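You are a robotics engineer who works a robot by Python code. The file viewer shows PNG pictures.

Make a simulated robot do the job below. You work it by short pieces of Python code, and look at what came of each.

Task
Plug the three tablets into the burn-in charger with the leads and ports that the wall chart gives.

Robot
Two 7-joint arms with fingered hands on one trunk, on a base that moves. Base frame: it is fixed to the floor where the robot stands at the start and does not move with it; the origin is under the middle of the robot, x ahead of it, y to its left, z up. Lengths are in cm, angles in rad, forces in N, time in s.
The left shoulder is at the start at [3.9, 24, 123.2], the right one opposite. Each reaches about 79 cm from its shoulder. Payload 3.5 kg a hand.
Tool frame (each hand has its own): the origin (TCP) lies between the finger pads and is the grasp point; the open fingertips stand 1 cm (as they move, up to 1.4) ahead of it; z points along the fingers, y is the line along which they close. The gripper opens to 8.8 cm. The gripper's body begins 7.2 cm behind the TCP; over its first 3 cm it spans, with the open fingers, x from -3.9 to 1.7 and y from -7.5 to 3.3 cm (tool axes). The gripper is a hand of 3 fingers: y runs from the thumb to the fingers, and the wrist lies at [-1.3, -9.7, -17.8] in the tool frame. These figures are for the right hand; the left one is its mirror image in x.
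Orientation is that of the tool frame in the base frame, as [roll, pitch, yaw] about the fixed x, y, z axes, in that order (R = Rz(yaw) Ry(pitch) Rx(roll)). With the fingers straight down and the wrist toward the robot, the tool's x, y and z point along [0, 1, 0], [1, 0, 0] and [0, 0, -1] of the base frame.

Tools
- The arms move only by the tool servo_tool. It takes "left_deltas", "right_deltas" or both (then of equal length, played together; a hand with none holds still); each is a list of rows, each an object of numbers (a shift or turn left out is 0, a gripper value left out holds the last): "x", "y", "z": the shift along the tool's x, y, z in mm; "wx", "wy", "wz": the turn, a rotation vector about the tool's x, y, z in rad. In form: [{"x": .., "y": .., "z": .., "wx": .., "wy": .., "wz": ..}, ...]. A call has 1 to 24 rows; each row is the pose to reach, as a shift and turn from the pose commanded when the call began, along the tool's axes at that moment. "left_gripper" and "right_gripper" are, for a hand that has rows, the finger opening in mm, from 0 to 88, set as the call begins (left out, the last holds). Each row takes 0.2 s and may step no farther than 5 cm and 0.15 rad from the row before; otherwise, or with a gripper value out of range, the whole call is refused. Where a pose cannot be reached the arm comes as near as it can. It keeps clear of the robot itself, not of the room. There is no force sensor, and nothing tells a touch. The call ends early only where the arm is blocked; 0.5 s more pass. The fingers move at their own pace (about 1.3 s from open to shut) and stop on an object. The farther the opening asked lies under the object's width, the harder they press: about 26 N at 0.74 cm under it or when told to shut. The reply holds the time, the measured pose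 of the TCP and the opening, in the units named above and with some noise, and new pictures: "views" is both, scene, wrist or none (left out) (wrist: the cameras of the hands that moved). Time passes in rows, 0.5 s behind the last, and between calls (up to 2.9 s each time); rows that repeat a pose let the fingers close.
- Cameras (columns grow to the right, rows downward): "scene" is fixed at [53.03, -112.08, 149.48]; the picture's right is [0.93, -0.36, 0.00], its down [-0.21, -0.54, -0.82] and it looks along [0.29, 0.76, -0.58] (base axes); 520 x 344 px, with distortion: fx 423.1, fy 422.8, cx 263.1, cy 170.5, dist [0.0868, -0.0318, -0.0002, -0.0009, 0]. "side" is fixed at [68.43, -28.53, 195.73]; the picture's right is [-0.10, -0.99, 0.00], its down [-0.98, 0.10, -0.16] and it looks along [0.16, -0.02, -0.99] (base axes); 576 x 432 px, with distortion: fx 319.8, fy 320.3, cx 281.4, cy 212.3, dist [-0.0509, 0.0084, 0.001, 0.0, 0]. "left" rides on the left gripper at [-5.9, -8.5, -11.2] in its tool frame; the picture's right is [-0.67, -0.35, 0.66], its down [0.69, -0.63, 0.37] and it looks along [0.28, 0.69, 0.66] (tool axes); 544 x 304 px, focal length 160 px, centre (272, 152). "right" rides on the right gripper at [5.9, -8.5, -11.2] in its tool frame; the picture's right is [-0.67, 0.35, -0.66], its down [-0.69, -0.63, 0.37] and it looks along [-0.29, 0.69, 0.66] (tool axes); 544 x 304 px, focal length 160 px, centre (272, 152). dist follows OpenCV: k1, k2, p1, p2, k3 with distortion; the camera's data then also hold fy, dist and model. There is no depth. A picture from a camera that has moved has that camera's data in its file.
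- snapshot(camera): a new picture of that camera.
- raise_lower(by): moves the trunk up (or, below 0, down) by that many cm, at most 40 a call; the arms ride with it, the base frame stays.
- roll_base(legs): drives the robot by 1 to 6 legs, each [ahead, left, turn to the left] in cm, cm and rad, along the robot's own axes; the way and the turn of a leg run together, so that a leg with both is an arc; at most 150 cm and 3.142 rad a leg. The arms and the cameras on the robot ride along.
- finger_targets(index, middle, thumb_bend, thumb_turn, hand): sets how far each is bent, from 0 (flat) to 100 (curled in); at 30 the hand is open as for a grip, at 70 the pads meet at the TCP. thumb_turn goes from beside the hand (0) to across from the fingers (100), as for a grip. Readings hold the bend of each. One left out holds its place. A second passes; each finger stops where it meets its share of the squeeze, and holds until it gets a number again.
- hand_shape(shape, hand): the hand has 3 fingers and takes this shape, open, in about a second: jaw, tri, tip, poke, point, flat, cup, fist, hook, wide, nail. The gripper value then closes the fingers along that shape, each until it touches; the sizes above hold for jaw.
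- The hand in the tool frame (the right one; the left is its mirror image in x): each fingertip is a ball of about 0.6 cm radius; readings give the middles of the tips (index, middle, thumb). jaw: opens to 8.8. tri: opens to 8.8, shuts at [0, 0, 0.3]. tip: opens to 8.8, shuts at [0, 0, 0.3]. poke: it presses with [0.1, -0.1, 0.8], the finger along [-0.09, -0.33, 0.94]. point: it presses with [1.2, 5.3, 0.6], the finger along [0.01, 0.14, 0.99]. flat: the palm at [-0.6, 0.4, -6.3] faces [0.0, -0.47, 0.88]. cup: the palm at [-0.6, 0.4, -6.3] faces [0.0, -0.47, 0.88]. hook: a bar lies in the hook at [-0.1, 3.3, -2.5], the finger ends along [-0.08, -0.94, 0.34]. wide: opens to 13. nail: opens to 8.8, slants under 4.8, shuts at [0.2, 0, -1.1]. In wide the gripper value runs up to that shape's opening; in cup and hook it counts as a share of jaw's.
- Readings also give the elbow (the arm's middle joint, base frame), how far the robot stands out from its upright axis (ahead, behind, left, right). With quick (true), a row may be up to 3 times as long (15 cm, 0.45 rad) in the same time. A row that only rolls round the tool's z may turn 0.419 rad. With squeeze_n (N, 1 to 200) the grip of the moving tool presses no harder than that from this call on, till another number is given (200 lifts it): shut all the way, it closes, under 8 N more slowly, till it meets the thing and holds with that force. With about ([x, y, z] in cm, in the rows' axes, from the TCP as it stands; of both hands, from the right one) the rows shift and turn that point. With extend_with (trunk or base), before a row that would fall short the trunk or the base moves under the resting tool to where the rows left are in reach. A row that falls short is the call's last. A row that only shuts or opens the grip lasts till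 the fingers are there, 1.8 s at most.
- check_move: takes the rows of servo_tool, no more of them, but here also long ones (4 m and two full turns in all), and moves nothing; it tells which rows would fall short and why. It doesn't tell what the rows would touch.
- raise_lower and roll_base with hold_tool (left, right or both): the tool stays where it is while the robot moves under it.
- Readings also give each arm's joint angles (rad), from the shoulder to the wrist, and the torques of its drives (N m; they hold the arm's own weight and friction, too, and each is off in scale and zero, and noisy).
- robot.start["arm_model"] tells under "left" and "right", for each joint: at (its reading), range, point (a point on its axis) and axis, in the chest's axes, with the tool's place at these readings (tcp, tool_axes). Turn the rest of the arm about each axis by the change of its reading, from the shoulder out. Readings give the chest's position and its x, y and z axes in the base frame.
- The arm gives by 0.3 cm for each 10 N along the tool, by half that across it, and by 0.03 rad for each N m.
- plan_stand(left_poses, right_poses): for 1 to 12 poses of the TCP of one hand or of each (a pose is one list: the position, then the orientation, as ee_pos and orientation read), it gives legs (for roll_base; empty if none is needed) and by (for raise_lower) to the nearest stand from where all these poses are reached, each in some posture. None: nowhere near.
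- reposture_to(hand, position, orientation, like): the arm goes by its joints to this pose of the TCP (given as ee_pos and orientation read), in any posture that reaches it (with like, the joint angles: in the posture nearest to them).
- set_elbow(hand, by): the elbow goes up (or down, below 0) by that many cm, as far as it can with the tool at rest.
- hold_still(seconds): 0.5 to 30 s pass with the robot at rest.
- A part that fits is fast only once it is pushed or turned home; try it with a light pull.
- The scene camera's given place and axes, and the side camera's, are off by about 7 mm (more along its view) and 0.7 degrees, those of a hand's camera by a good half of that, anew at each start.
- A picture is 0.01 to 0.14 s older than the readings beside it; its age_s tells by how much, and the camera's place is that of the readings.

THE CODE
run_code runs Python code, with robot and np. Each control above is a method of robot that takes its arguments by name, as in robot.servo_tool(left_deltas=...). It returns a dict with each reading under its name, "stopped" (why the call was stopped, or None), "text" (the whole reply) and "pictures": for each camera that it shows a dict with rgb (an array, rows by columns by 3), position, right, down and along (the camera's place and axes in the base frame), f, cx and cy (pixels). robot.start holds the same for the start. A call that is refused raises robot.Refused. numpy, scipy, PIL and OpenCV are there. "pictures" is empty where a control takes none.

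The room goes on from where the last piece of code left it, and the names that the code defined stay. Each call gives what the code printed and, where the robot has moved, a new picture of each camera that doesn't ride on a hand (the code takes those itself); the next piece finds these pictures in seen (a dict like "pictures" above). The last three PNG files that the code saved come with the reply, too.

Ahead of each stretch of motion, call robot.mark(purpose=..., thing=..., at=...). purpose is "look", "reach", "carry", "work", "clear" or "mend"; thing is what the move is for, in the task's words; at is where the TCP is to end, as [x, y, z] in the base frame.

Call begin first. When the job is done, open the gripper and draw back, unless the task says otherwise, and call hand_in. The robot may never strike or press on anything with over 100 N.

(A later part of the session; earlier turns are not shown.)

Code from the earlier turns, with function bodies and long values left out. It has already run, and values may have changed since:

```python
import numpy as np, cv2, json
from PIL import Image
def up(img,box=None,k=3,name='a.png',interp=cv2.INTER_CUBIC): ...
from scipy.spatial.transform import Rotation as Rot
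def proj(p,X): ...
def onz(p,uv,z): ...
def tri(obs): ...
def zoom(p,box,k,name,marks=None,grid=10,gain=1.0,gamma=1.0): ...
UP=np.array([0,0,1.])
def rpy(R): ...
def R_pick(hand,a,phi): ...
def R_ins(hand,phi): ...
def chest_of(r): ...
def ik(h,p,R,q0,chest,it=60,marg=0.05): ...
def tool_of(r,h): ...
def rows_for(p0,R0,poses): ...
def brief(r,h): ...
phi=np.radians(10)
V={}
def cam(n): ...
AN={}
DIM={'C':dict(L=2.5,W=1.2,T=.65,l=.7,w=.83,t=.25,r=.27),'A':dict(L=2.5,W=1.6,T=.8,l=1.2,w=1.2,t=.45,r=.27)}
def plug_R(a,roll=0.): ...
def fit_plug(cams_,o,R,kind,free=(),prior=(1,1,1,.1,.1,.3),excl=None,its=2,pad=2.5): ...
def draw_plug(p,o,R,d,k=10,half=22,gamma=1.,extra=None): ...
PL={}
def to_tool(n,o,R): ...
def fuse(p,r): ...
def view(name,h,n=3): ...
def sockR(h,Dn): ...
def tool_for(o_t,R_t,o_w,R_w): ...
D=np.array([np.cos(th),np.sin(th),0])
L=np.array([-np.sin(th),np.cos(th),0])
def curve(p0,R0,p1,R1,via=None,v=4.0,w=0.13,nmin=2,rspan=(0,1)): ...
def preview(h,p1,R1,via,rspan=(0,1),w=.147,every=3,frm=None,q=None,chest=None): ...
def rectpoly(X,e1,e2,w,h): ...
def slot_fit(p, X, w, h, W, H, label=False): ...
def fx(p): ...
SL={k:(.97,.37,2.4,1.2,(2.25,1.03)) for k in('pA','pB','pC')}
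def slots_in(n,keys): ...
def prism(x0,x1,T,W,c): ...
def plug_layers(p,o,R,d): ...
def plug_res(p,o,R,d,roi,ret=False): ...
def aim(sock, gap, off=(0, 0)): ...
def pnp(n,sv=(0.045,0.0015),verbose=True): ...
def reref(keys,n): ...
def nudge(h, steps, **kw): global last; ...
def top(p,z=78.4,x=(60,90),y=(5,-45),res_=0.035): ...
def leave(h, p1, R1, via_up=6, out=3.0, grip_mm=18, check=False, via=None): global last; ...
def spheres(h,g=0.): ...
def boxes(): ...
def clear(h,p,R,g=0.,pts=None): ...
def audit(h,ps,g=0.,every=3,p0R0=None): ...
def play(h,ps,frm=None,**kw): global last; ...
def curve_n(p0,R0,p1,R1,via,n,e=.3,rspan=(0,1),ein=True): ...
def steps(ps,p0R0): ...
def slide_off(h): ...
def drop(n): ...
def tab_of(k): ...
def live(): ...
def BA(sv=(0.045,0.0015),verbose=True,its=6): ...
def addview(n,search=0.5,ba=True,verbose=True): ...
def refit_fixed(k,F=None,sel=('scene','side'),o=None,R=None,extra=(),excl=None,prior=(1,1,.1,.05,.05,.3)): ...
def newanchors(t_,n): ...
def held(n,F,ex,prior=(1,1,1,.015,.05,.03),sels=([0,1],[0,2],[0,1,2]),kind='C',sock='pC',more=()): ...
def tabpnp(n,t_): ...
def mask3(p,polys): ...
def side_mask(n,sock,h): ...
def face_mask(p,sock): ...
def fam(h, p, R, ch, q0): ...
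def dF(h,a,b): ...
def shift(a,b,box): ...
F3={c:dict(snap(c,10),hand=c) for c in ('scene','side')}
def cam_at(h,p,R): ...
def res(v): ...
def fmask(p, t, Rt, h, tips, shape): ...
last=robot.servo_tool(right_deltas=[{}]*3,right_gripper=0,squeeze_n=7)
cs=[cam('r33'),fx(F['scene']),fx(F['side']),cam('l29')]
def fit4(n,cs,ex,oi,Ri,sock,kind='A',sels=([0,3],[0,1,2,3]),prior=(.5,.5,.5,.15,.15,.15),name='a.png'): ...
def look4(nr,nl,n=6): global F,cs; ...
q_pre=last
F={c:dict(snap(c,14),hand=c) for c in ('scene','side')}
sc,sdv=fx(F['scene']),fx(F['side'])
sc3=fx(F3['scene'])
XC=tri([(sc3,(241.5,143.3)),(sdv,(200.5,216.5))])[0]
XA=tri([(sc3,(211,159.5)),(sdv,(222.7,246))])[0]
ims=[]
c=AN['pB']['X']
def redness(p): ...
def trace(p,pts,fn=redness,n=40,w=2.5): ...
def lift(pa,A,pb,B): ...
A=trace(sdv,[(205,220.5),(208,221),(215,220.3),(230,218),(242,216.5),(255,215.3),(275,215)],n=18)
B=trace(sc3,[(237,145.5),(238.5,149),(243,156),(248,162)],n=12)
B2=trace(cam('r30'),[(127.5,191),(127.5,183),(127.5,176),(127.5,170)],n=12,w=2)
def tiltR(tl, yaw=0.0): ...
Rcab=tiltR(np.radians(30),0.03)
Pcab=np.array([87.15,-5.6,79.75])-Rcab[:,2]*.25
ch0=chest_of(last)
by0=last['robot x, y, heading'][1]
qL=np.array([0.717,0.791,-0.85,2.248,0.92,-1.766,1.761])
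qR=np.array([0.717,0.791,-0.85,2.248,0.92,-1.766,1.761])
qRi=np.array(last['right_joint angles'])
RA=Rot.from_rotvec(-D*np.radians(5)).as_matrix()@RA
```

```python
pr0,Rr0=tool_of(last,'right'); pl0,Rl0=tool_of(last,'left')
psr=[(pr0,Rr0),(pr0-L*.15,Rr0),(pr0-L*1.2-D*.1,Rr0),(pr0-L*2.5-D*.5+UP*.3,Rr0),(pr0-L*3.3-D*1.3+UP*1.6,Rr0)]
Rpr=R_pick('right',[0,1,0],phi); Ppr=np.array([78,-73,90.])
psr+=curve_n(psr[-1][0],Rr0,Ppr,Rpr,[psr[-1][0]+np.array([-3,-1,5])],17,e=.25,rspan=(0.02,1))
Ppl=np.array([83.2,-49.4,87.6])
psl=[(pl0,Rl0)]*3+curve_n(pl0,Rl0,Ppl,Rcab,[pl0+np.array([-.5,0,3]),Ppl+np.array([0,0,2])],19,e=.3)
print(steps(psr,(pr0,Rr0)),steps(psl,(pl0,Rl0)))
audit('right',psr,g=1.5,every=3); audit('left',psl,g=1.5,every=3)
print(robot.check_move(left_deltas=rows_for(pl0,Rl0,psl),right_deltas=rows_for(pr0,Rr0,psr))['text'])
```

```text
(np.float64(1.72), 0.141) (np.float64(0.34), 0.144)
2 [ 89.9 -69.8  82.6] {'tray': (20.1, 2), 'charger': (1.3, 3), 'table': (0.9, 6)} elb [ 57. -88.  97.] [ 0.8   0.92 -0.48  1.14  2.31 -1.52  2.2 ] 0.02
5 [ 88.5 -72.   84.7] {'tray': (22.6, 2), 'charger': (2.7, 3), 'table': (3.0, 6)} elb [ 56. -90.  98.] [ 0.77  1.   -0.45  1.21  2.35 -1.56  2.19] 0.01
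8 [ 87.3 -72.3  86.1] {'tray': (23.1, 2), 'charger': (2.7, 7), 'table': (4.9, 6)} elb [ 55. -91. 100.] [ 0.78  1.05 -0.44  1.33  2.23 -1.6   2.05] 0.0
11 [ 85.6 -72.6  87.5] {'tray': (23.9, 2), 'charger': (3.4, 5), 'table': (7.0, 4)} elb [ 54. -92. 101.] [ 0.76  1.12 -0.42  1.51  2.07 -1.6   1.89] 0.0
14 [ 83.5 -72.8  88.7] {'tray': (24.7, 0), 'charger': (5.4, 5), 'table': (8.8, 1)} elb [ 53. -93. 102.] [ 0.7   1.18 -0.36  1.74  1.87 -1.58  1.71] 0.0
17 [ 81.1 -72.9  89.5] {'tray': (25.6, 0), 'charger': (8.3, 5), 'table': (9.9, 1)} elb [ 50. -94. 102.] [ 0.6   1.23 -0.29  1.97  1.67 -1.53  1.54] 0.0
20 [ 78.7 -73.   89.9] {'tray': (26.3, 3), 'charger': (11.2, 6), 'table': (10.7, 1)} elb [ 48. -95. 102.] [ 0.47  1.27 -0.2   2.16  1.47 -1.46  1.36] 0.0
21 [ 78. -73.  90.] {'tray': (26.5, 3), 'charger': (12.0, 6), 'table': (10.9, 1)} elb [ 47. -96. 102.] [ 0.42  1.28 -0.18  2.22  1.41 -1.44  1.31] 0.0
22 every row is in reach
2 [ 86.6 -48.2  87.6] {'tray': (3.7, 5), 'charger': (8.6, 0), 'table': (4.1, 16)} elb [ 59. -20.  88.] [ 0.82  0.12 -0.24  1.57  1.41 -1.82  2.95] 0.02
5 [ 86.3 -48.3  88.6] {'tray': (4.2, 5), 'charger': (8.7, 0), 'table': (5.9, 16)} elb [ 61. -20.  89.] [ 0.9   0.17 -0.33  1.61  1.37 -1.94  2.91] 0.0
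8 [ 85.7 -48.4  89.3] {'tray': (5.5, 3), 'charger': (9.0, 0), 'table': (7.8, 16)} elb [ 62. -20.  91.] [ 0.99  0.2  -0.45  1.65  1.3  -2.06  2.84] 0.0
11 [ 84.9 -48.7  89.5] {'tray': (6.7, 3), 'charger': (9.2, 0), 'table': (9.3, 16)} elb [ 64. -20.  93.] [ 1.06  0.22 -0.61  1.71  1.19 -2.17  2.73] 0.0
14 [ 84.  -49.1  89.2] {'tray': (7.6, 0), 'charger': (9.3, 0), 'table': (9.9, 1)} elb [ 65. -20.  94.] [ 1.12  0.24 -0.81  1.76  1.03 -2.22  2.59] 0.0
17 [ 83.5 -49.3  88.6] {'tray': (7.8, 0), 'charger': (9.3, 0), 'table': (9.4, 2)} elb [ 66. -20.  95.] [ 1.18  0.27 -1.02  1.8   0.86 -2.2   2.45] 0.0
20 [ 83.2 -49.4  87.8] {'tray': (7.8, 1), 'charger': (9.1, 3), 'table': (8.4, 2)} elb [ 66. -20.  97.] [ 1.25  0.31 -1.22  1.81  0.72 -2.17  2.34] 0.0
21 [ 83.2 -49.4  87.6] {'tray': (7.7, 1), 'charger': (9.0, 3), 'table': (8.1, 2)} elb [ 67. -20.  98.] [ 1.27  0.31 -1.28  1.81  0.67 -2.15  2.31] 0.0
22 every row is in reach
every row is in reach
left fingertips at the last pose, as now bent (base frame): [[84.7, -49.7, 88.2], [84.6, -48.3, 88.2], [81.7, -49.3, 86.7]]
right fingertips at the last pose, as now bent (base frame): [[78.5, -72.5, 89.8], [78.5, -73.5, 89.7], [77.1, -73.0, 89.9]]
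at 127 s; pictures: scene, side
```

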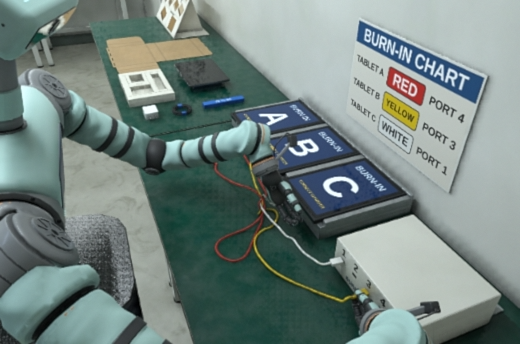

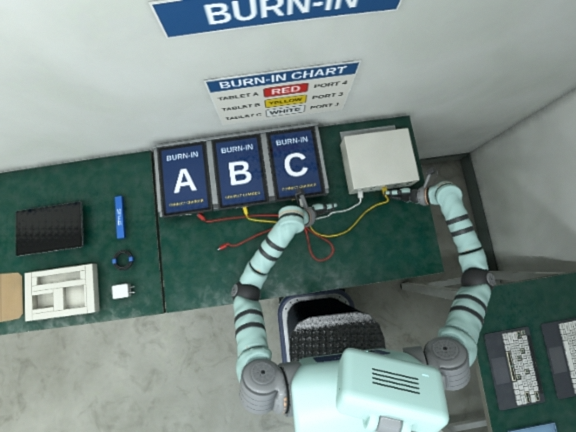

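```python
robot.mark(purpose='work',thing='yellow lead in port 3: light pull',at=pr0.tolist())
nudge('right',[-D*.14]); print('vs closed',dF('right',q_pre,last))
pr1,Rr1=tool_of(last,'right')
robot.mark(purpose='clear',thing='yellow lead in port 3',at=Ppr.tolist())
last=robot.servo_tool(left_deltas=rows_for(pl0,Rl0,psl),right_deltas=rows_for(pr0-D*.14,Rr0,psr),right_gripper=20,left_gripper=16)
brief(last,'left'); brief(last,'right')
look4('r39','l35',8)
up(V['r39']['rgb'],None,2,'a.png'); up(V['l35']['rgb'],None,2,'b.png')
ims=[]
for k in ('port1','port3'):
    ims.append(np.hstack([zoom(p,tuple(np.r_[proj(p,AN[k]['X']-D*1)[0].astype(int)-16,proj(p,AN[k]['X']-D*1)[0].astype(int)+16]),13,None,grid=0) for p in cs if (proj(p,AN[k]['X'])[0]>18).all()][:4]))
w=min(i.shape[1] for i in ims); Image.fromarray(np.vstack([i[:,:w] for i in ims])).save('c.png')
```

```text
t 126.9 stopped None right [89.85, -68.63, 82.67] [-1.658, -0.009, -0.19] gap 0.07 tips [[0.54, 0.57, 0.4], [-0.52, 0.6, 0.27], [0.2, -0.79, 0.2]] 
  q [0.791, 0.923, -0.487, 1.197, 2.29, -1.489, 2.231] tau [12.72, 9.93, 6.09, 3.75, 0.97, -0.44, -0.25] elbow [56.4, -88.12, 96.47] chest [34.07, -43.95, 110.98]
  moved ahead -0.14 left -0.05 up 0.06
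  dF ahead -6.0 left -0.3 up 0.3 [-2.4   0.05 -0.78  0.83  0.17 -0.77 -0.17]
  fk moved ahead -0.08 left -0.11 up 0.02
vs closed [-11.5   0.4   1.9]
t 131.8 stopped None left [83.05, -49.31, 87.75] [2.616, -0.001, 1.6] gap 1.6 tips [[-0.5, 1.29, 0.32], [0.9, 1.49, 0.47], [0.07, -1.38, 0.21]] 
  q [1.356, 0.342, -1.354, 1.824, 0.768, -2.169, 2.419] tau [11.7, 1.21, 4.96, 1.4, -0.49, -0.38, 0.05] elbow [67.44, -19.81, 99.85] chest [33.87, -43.96, 110.88]
t 131.8 stopped None right [78.02, -73.16, 90.02] [3.135, -0.168, 1.57] gap 2.18 tips [[0.51, 1.61, 0.31], [-0.93, 1.66, 0.33], [0.0, -1.75, 0.22]] 
  q [0.41, 1.255, -0.145, 2.224, 1.417, -1.482, 1.309] tau [8.52, 9.01, 6.58, 1.14, -0.06, 0.33, 0.04] elbow [46.72, -95.61, 101.35] chest [33.87, -43.96, 110.88]
at 132 s; pictures: scene, side, a.png, b.png, c.png
```

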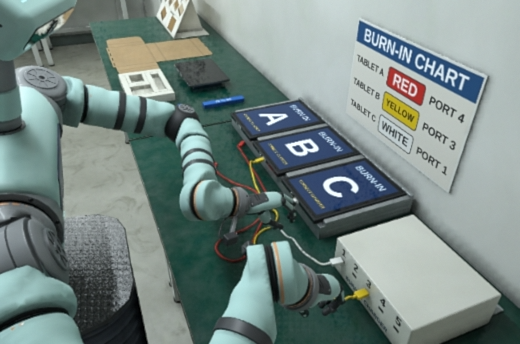

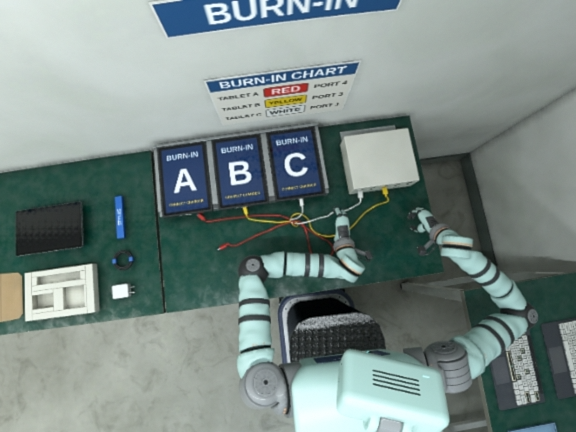

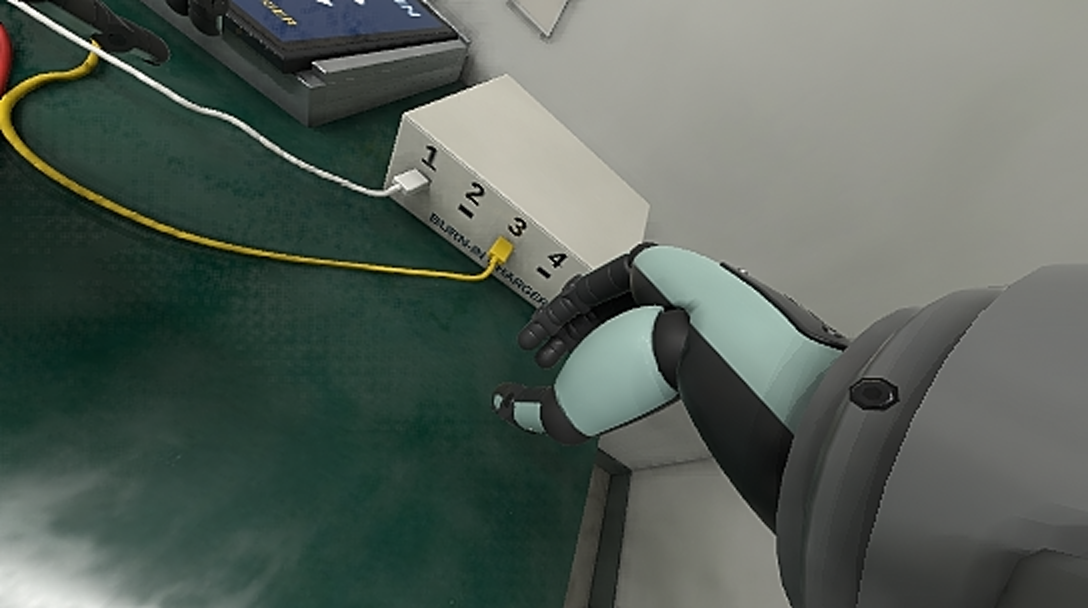

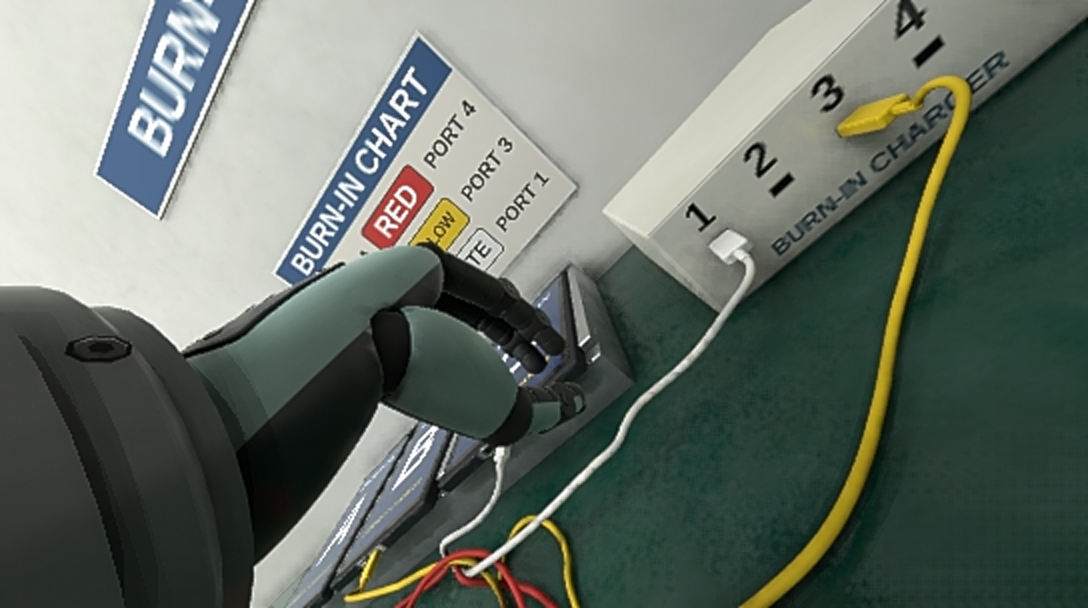

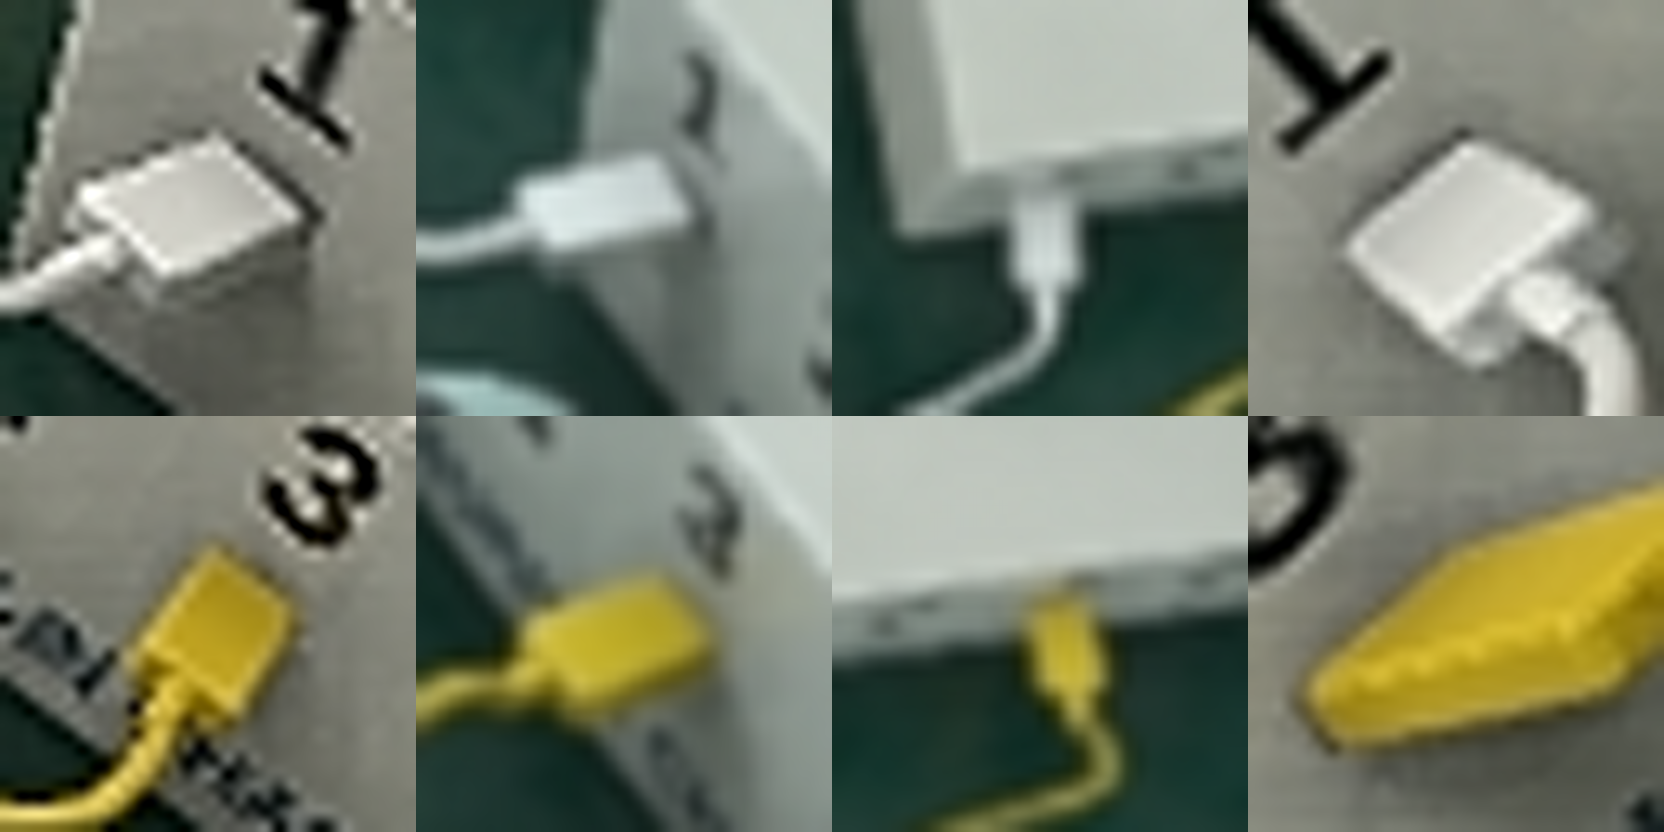

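```python
obs={}
for i,p in enumerate(cs):
    if i==2: continue
    for k in ('port2','port4')+(('port5',) if i==1 else ()):
        uv,Xc,sz=slot_fit(p,AN[k]['X'],*SL[k]); e=Xc-AN[k]['X']; obs[i,k]=uv; print(i,k,(uv-proj(p,AN[k]['X'])[0]).round(2),np.array([e@D,e@L,e[2]]).round(2),np.round(sz,2))
for k in ('port2','port4'):
    X,r_=tri([(cs[i],obs[i,k]) for i in (0,1,3)]); e=X-AN[k]['X']; print(k,np.array([e@D,e@L,e[2]]).round(2),r_)
ims=[]
for k,yw in (('port1',-.12),('port3',0)):
    o2,R2,d,sd,c=fit_plug(cs,AN[k]['X']-D*.05,Rot.from_rotvec([0,0,yw]).as_matrix()@sockR(None,D),'A',prior=(.3,.3,.3,.05,.1,.1),its=3,pad=2)
    e=o2-AN[k]['X']; print(k,np.array([e@D,e@L,e[2]]).round(2),np.degrees(Rot.from_matrix(R2@sockR(None,D).T).as_rotvec()).round(1),sd[:3].round(3))
    ims.append(np.hstack([draw_plug(p,o2,R2,d,11,19) for p in cs]))
Image.fromarray(np.vstack(ims)).save('a.png')
zoom(cs[3],(165,225,300,304),10,'b.png',gamma=.7,grid=20)
```

```text
0 port2 [ 0.06 -0.1 ] [ 0.   -0.    0.03] [1.38 0.55]
0 port4 [-0.   -0.07] [-0.    0.01  0.01] [1.37 0.54]
1 port2 [-0.24 -0.12] [-0.    0.08 -0.05] [1.38 0.53]
1 port4 [-0.13  0.04] [ 0.    0.03 -0.05] [1.4  0.51]
1 port5 [-0.09  0.04] [-0.    0.02 -0.03] [1.38 0.51]
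3 port2 [ 1.48 -0.33] [-0.   -0.14 -0.1 ] [1.37 0.57]
3 port4 [ 2.3  -0.77] [-0.   -0.19 -0.11] [1.38 0.58]
port2 [-0.13 -0.06  0.03] [-0.1  0.5 -0.1  0.4 -0.5 -0.2]
port4 [-0.13 -0.05  0.  ] [-0.   0.6 -0.3  0.4 -0.5 -0.2]
port1 [-0.36  0.07 -0.04] [ 2.5  1.  -7.4] [0.021 0.013 0.012]
port3 [-0.39 -0.02 -0.02] [1.6 3.4 1.7] [0.019 0.013 0.016]
at 132 s; pictures: a.png, b.png
```

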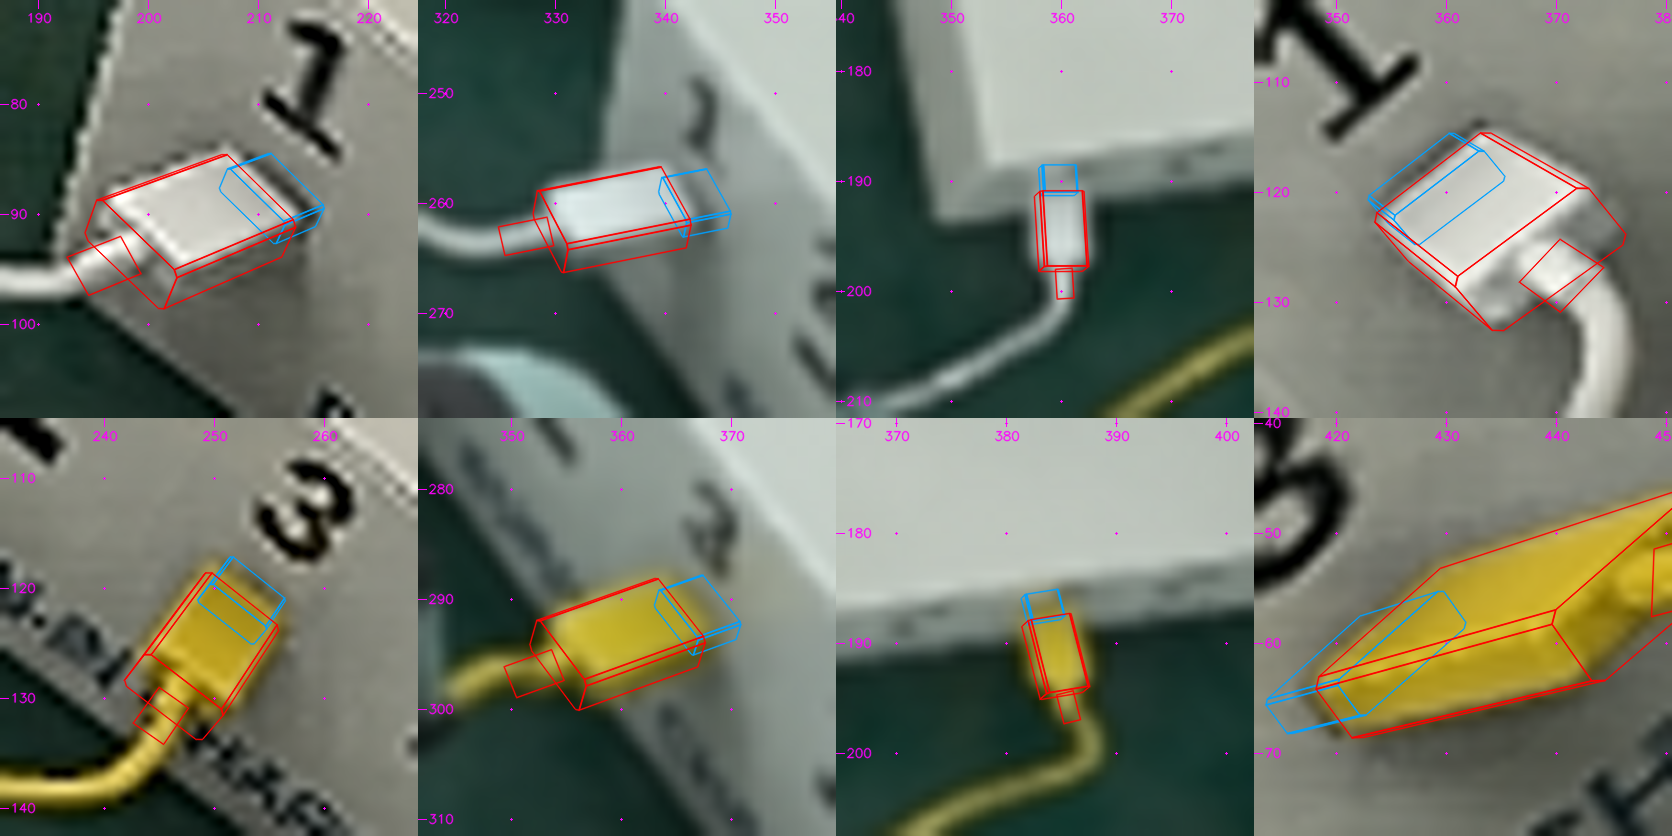

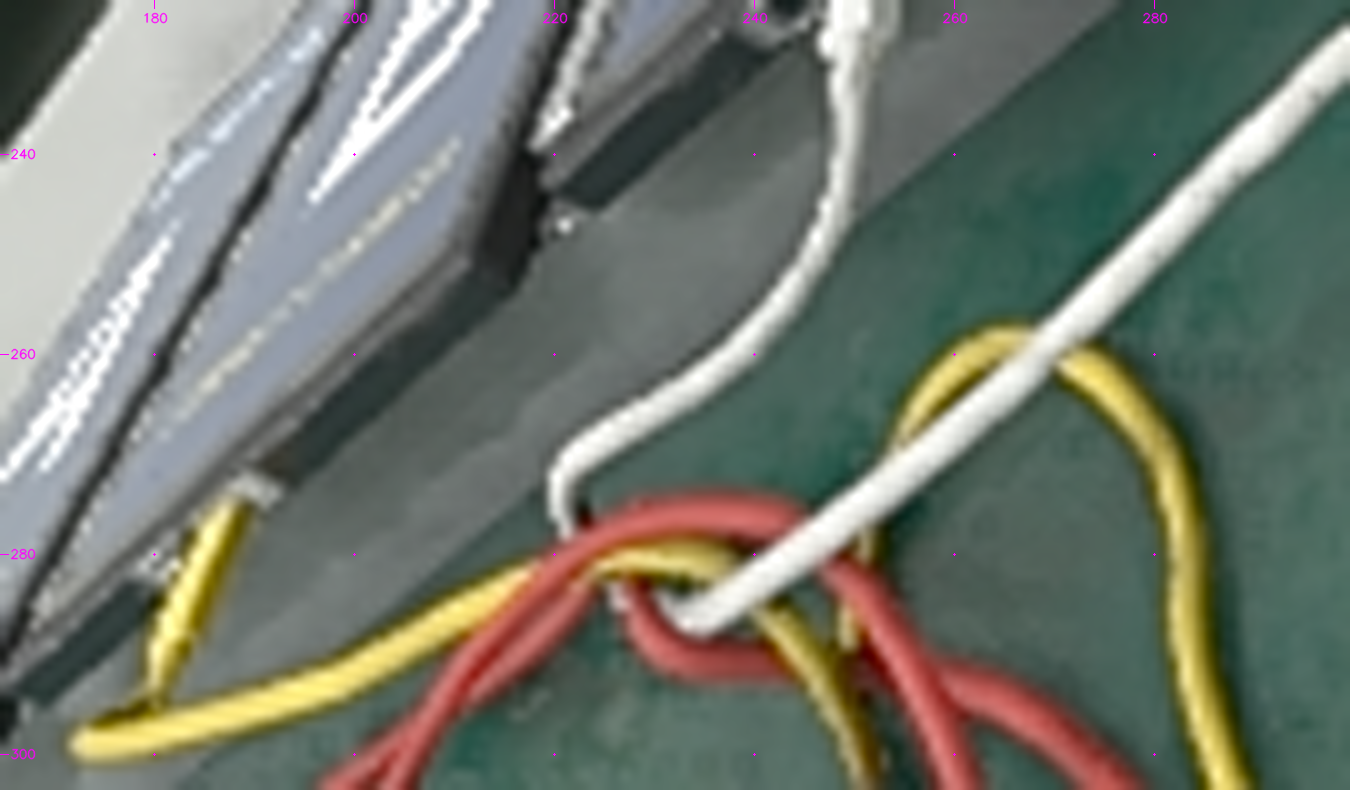

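```python
ims=[]
for k,yw in (('port1',-.12),('port3',0)):
  for sel in ([0,1,2],[1,2]):
    o2,R2,d,sd,c=fit_plug([cs[i] for i in sel],AN[k]['X']-D*.05,Rot.from_rotvec([0,0,yw]).as_matrix()@sockR(None,D),'A',prior=(.3,.05,.03,.03,.03,.1),its=3,pad=2)
    e=o2-AN[k]['X']; print(k,sel,np.array([e@D,e@L,e[2]]).round(2),np.degrees(Rot.from_matrix(R2@sockR(None,D).T).as_rotvec()).round(1),sd[:3].round(3))
  ims.append(np.hstack([draw_plug(p,AN[k]['X'],Rot.from_rotvec([0,0,yw]).as_matrix()@sockR(None,D),d,16,13) for p in cs[:3]]))
Image.fromarray(np.vstack(ims)).save('a.png')
```

```text
port1 [0, 1, 2] [-0.29  0.1   0.02] [ 1.3  0.2 -7.3] [0.025 0.03  0.025]
port1 [1, 2] [-0.34  0.08  0.02] [ 5.2 -1.  -8.3] [0.03  0.043 0.04 ]
port3 [0, 1, 2] [-0.41  0.    0.08] [3.7 3.8 2.8] [0.035 0.044 0.017]
port3 [1, 2] [-0.39 -0.    0.04] [0.9 3.3 1.6] [0.036 0.056 0.024]
at 132 s; pictures: a.png
```

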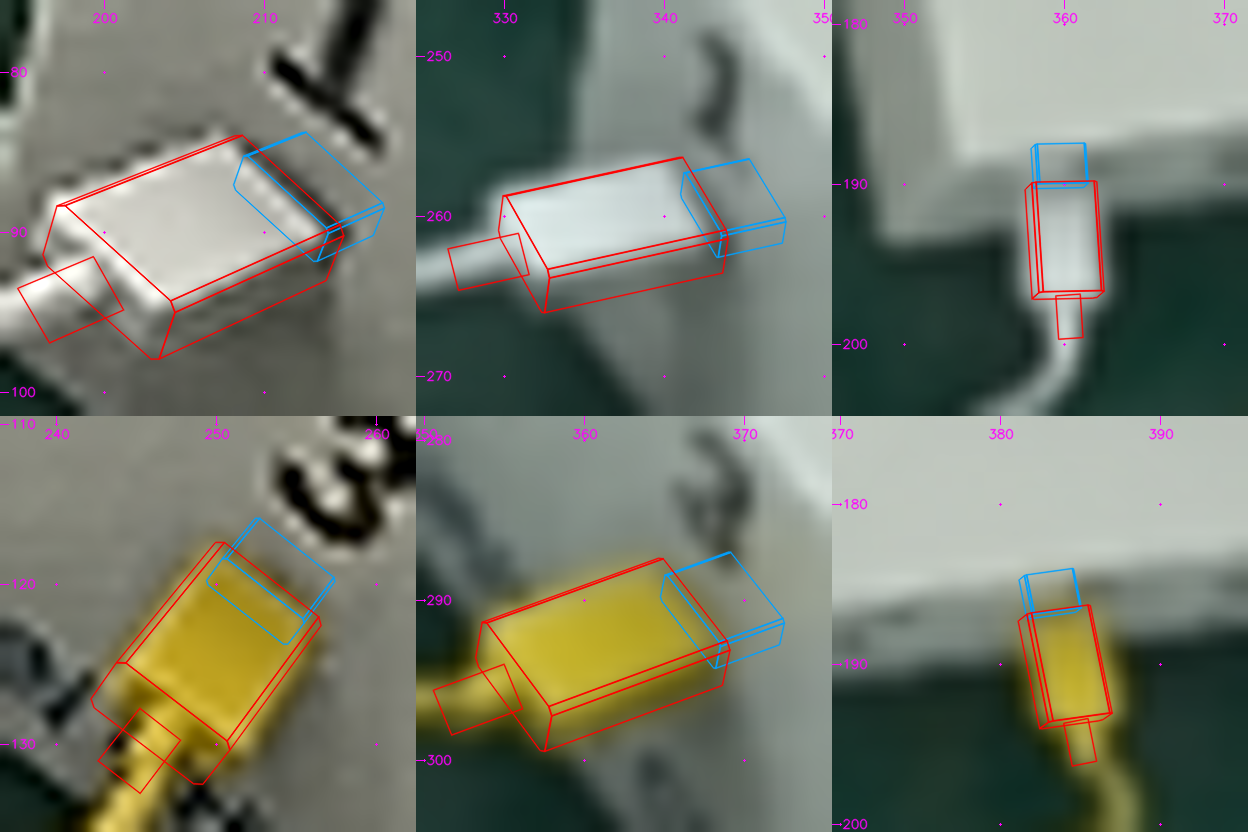

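```python
robot.mark(purpose='mend',thing='red lead, tablet end (pulled out)',at=[82.5,-5.6,87.7])
last=robot.roll_base(legs=[[-.6,43.8,0]]); print(last['robot x, y, heading']); brief(last,'left'); brief(last,'right')
look4('r40','l36',6)
up(V['r40']['rgb'],None,2,'a.png'); up(V['l36']['rgb'],None,2,'b.png')
zoom(F['side'],(165,185,405,285),6,'c.png',gamma=.7,grid=20)
```

```text
[30.04, -0.56, -0.003]
t 134.6 stopped None left [82.66, -6.74, 87.79] [2.618, -0.004, 1.594] gap 1.6 tips [[-0.5, 1.29, 0.32], [0.9, 1.49, 0.47], [0.07, -1.38, 0.21]] 
  q [1.358, 0.344, -1.353, 1.822, 0.77, -2.168, 2.417] tau [10.87, 2.53, 4.91, 2.0, -0.53, -0.34, 0.12] elbow [67.14, 23.02, 100.03] chest [33.27, -0.82, 110.99]
t 134.6 stopped None right [77.27, -30.47, 89.99] [3.137, -0.176, 1.563] gap 2.18 tips [[0.51, 1.61, 0.31], [-0.93, 1.66, 0.33], [0.0, -1.75, 0.22]] 
  q [0.408, 1.253, -0.141, 2.222, 1.421, -1.478, 1.307] tau [8.64, 8.87, 6.37, 1.81, -0.13, 0.26, 0.11] elbow [45.57, -52.11, 101.54] chest [33.27, -0.82, 110.99]
at 135 s; pictures: scene, side, a.png, b.png, c.png
```

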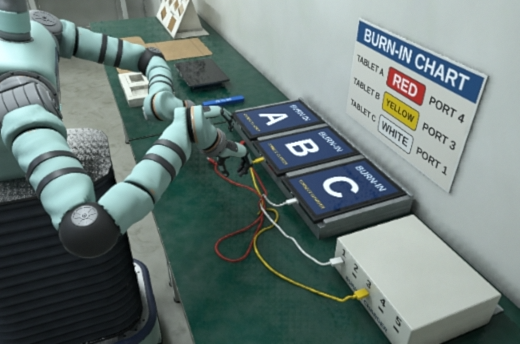

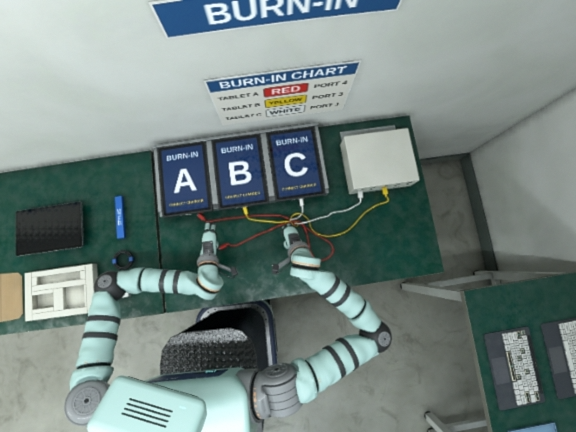

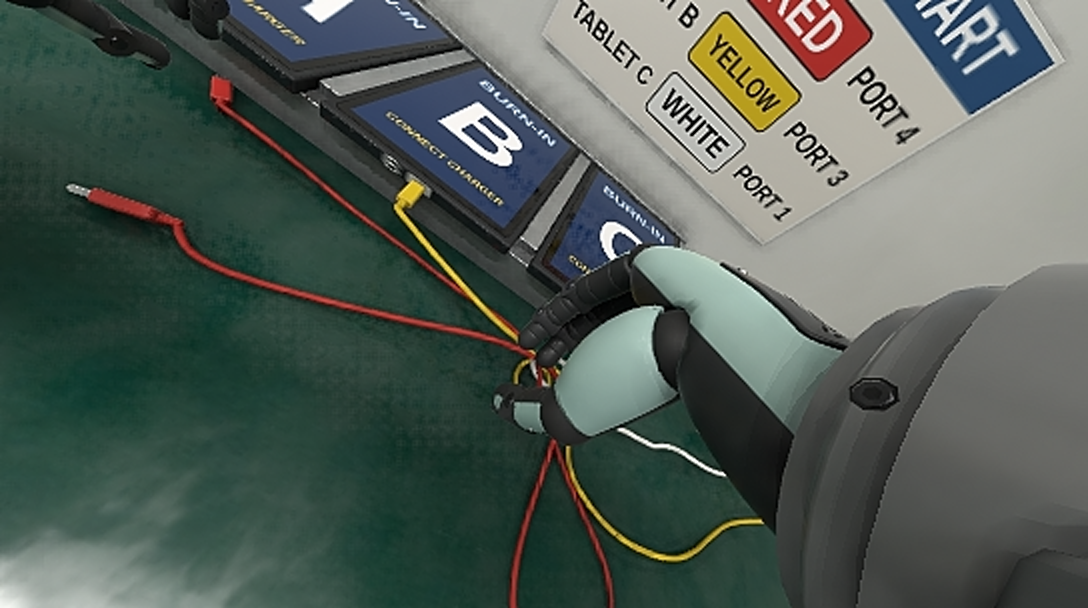

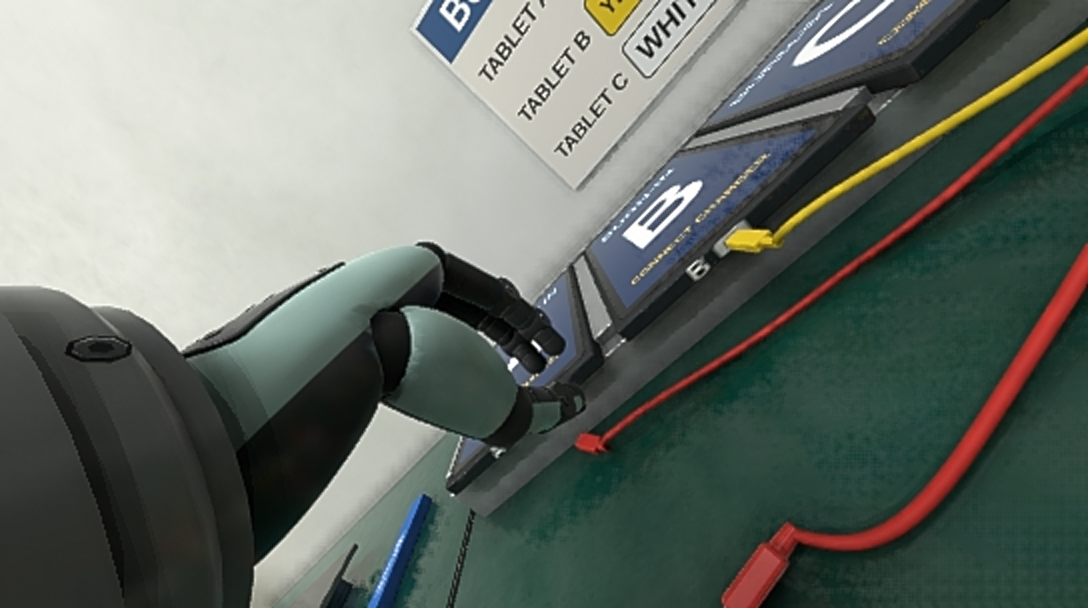

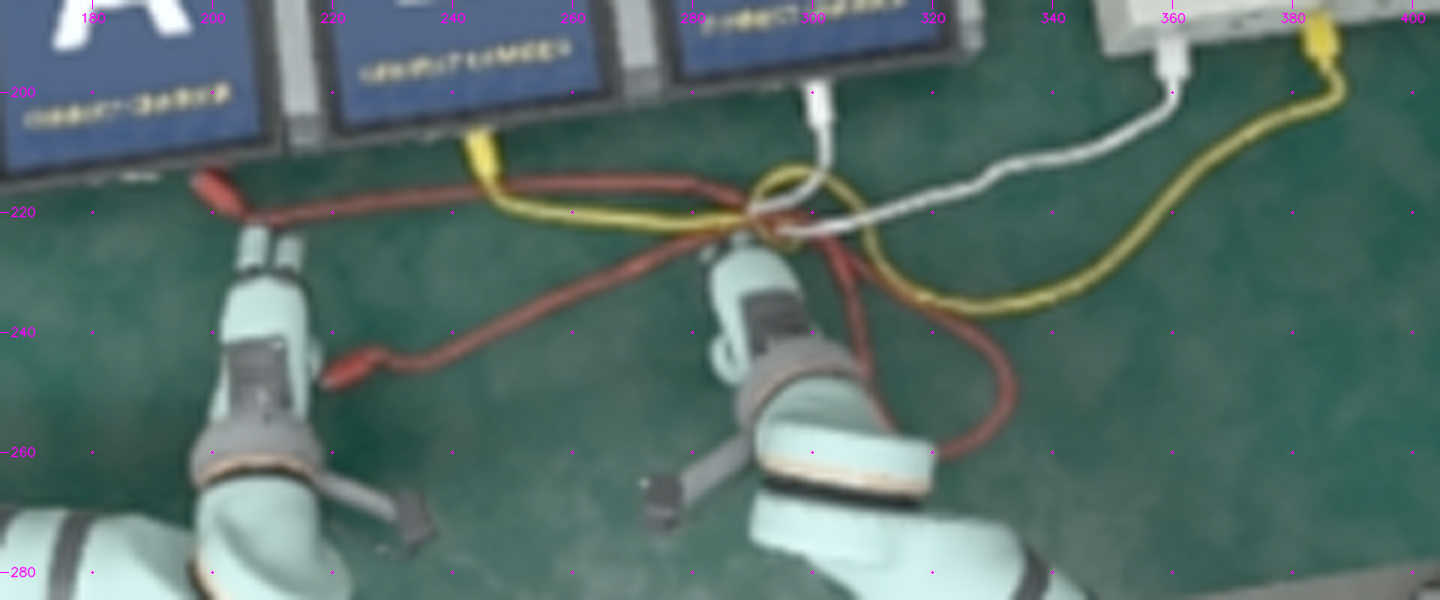

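```python
for n in ('r40','l36'): addview(n,ba=False)
cs=[cam('r40'),fx(F['scene']),fx(F['side']),cam('l36')]
A=trace(cs[3],[(303,220),(312,212),(330,199),(360,180),(400,154),(440,122)],n=24,w=4)
B=trace(cs[0],[(113,54),(125,63),(150,84),(175,105),(200,126),(230,146)],n=40,w=3)
Sd=trace(cs[2],[(215,220.3),(230,218),(242,216.5),(255,215.3),(275,215)],n=18)
np.set_printoptions(suppress=True)
R1a=lift(cs[3],A,cs[0],B); print(R1a[:14].round(2)); print(lift(cs[3],A,cs[2],Sd)[4:14:2].round(2))
ims=[]
for key in ('rC','rA'):
    best=None; o_,R_,_=PL[key]
    for r_ in (0,np.pi/2,.7,-.7):
        Ri=plug_R(R_[:,0]+[0,0,-.2 if key=='rC' else 0],r_)
        o2,R2,d,sd,c=fit_plug([cs[0],cs[2],cs[3]],o_,Ri,key[1],prior=(1,1,.5,.3,.3,.3),its=3)
        print(key,r_,o2.round(2),np.degrees(rpy(R2)).round(0),round(c))
        if best is None or c<best[0]: best=(c,o2,R2,d)
    PL[key]=best[1:]; ims.append(np.hstack([draw_plug(p,*best[1:],8,32,gamma=.7) for p in (cs[0],cs[2],cs[3])]))
Image.fromarray(np.vstack(ims)).save('a.png')
Image.fromarray(np.vstack([np.hstack([draw_plug(p,AN['pB']['X'],sockR(None,D),DIM['C'],12,20,gamma=.8) for p in (cs[0],cs[2],cs[3])]),np.hstack([zoom(p,tuple(np.r_[proj(p,AN['pB']['X']-D*.8)[0].astype(int)-20,proj(p,AN['pB']['X']-D*.8)[0].astype(int)+20]),12,None,grid=0,gamma=.8) for p in (cs[0],cs[2],cs[3])])])).save('b.png')
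```

```text
r40 ['w13', 'w22', 'w23', 'w31', 'w32', 'w33', 'w41', 'w42', 'w43'] [-0.    -0.009  0.    -0.001  0.    -0.   ]
l36 ['w01', 'w02', 'w03', 'w13'] [ 0.014  0.011  0.012  0.001 -0.001 -0.   ]
[[ 88.14  -2.18  78.65   1.71]
 [ 87.24  -3.82  79.4    0.03]
 [ 87.26  -4.88  79.4    0.01]
 [ 87.25  -5.9   79.4    0.01]
 [ 87.38  -6.83  79.2    0.05]
 [ 87.42  -7.77  79.1    0.01]
 [ 87.54  -8.67  78.9    0.03]
 [ 87.66  -9.55  78.7    0.04]
 [ 87.66 -10.44  78.6    0.02]
 [ 87.71 -11.31  78.45   0.  ]
 [ 87.73 -12.16  78.35   0.02]
 [ 87.75 -12.99  78.25   0.03]
 [ 87.75 -13.81  78.2    0.01]
 [ 87.8  -14.61  78.1    0.04]]
[[ 87.31  -6.85  79.25   0.06]
 [ 87.42  -8.7   79.     0.05]
 [ 87.54 -10.46  78.7    0.01]
 [ 87.61 -12.16  78.45   0.05]
 [ 87.57 -13.8   78.35   0.05]]
rC 0 [89.87  0.48 78.13] [ 6. 18. 48.] 363
rC 1.5707963267948966 [90.16  0.57 78.12] [90.  1. 47.] 467
rC 0.7 [90.24  0.73 78.09] [51.  6. 47.] 401
rC -0.7 [90.15  0.57 78.11] [-90.   1.  47.] 495
rA 0 [77.07 -6.48 79.21] [ -6.  -7. 118.] 1066
rA 1.5707963267948966 [76.6  -6.68 79.  ] [117.  -6. 112.] 1476
rA 0.7 [77.07 -6.47 79.2 ] [ -7.  -7. 118.] 1059
rA -0.7 [77.1  -6.53 78.72] [-37.   1. 111.] 849
at 135 s; pictures: a.png, b.png
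```

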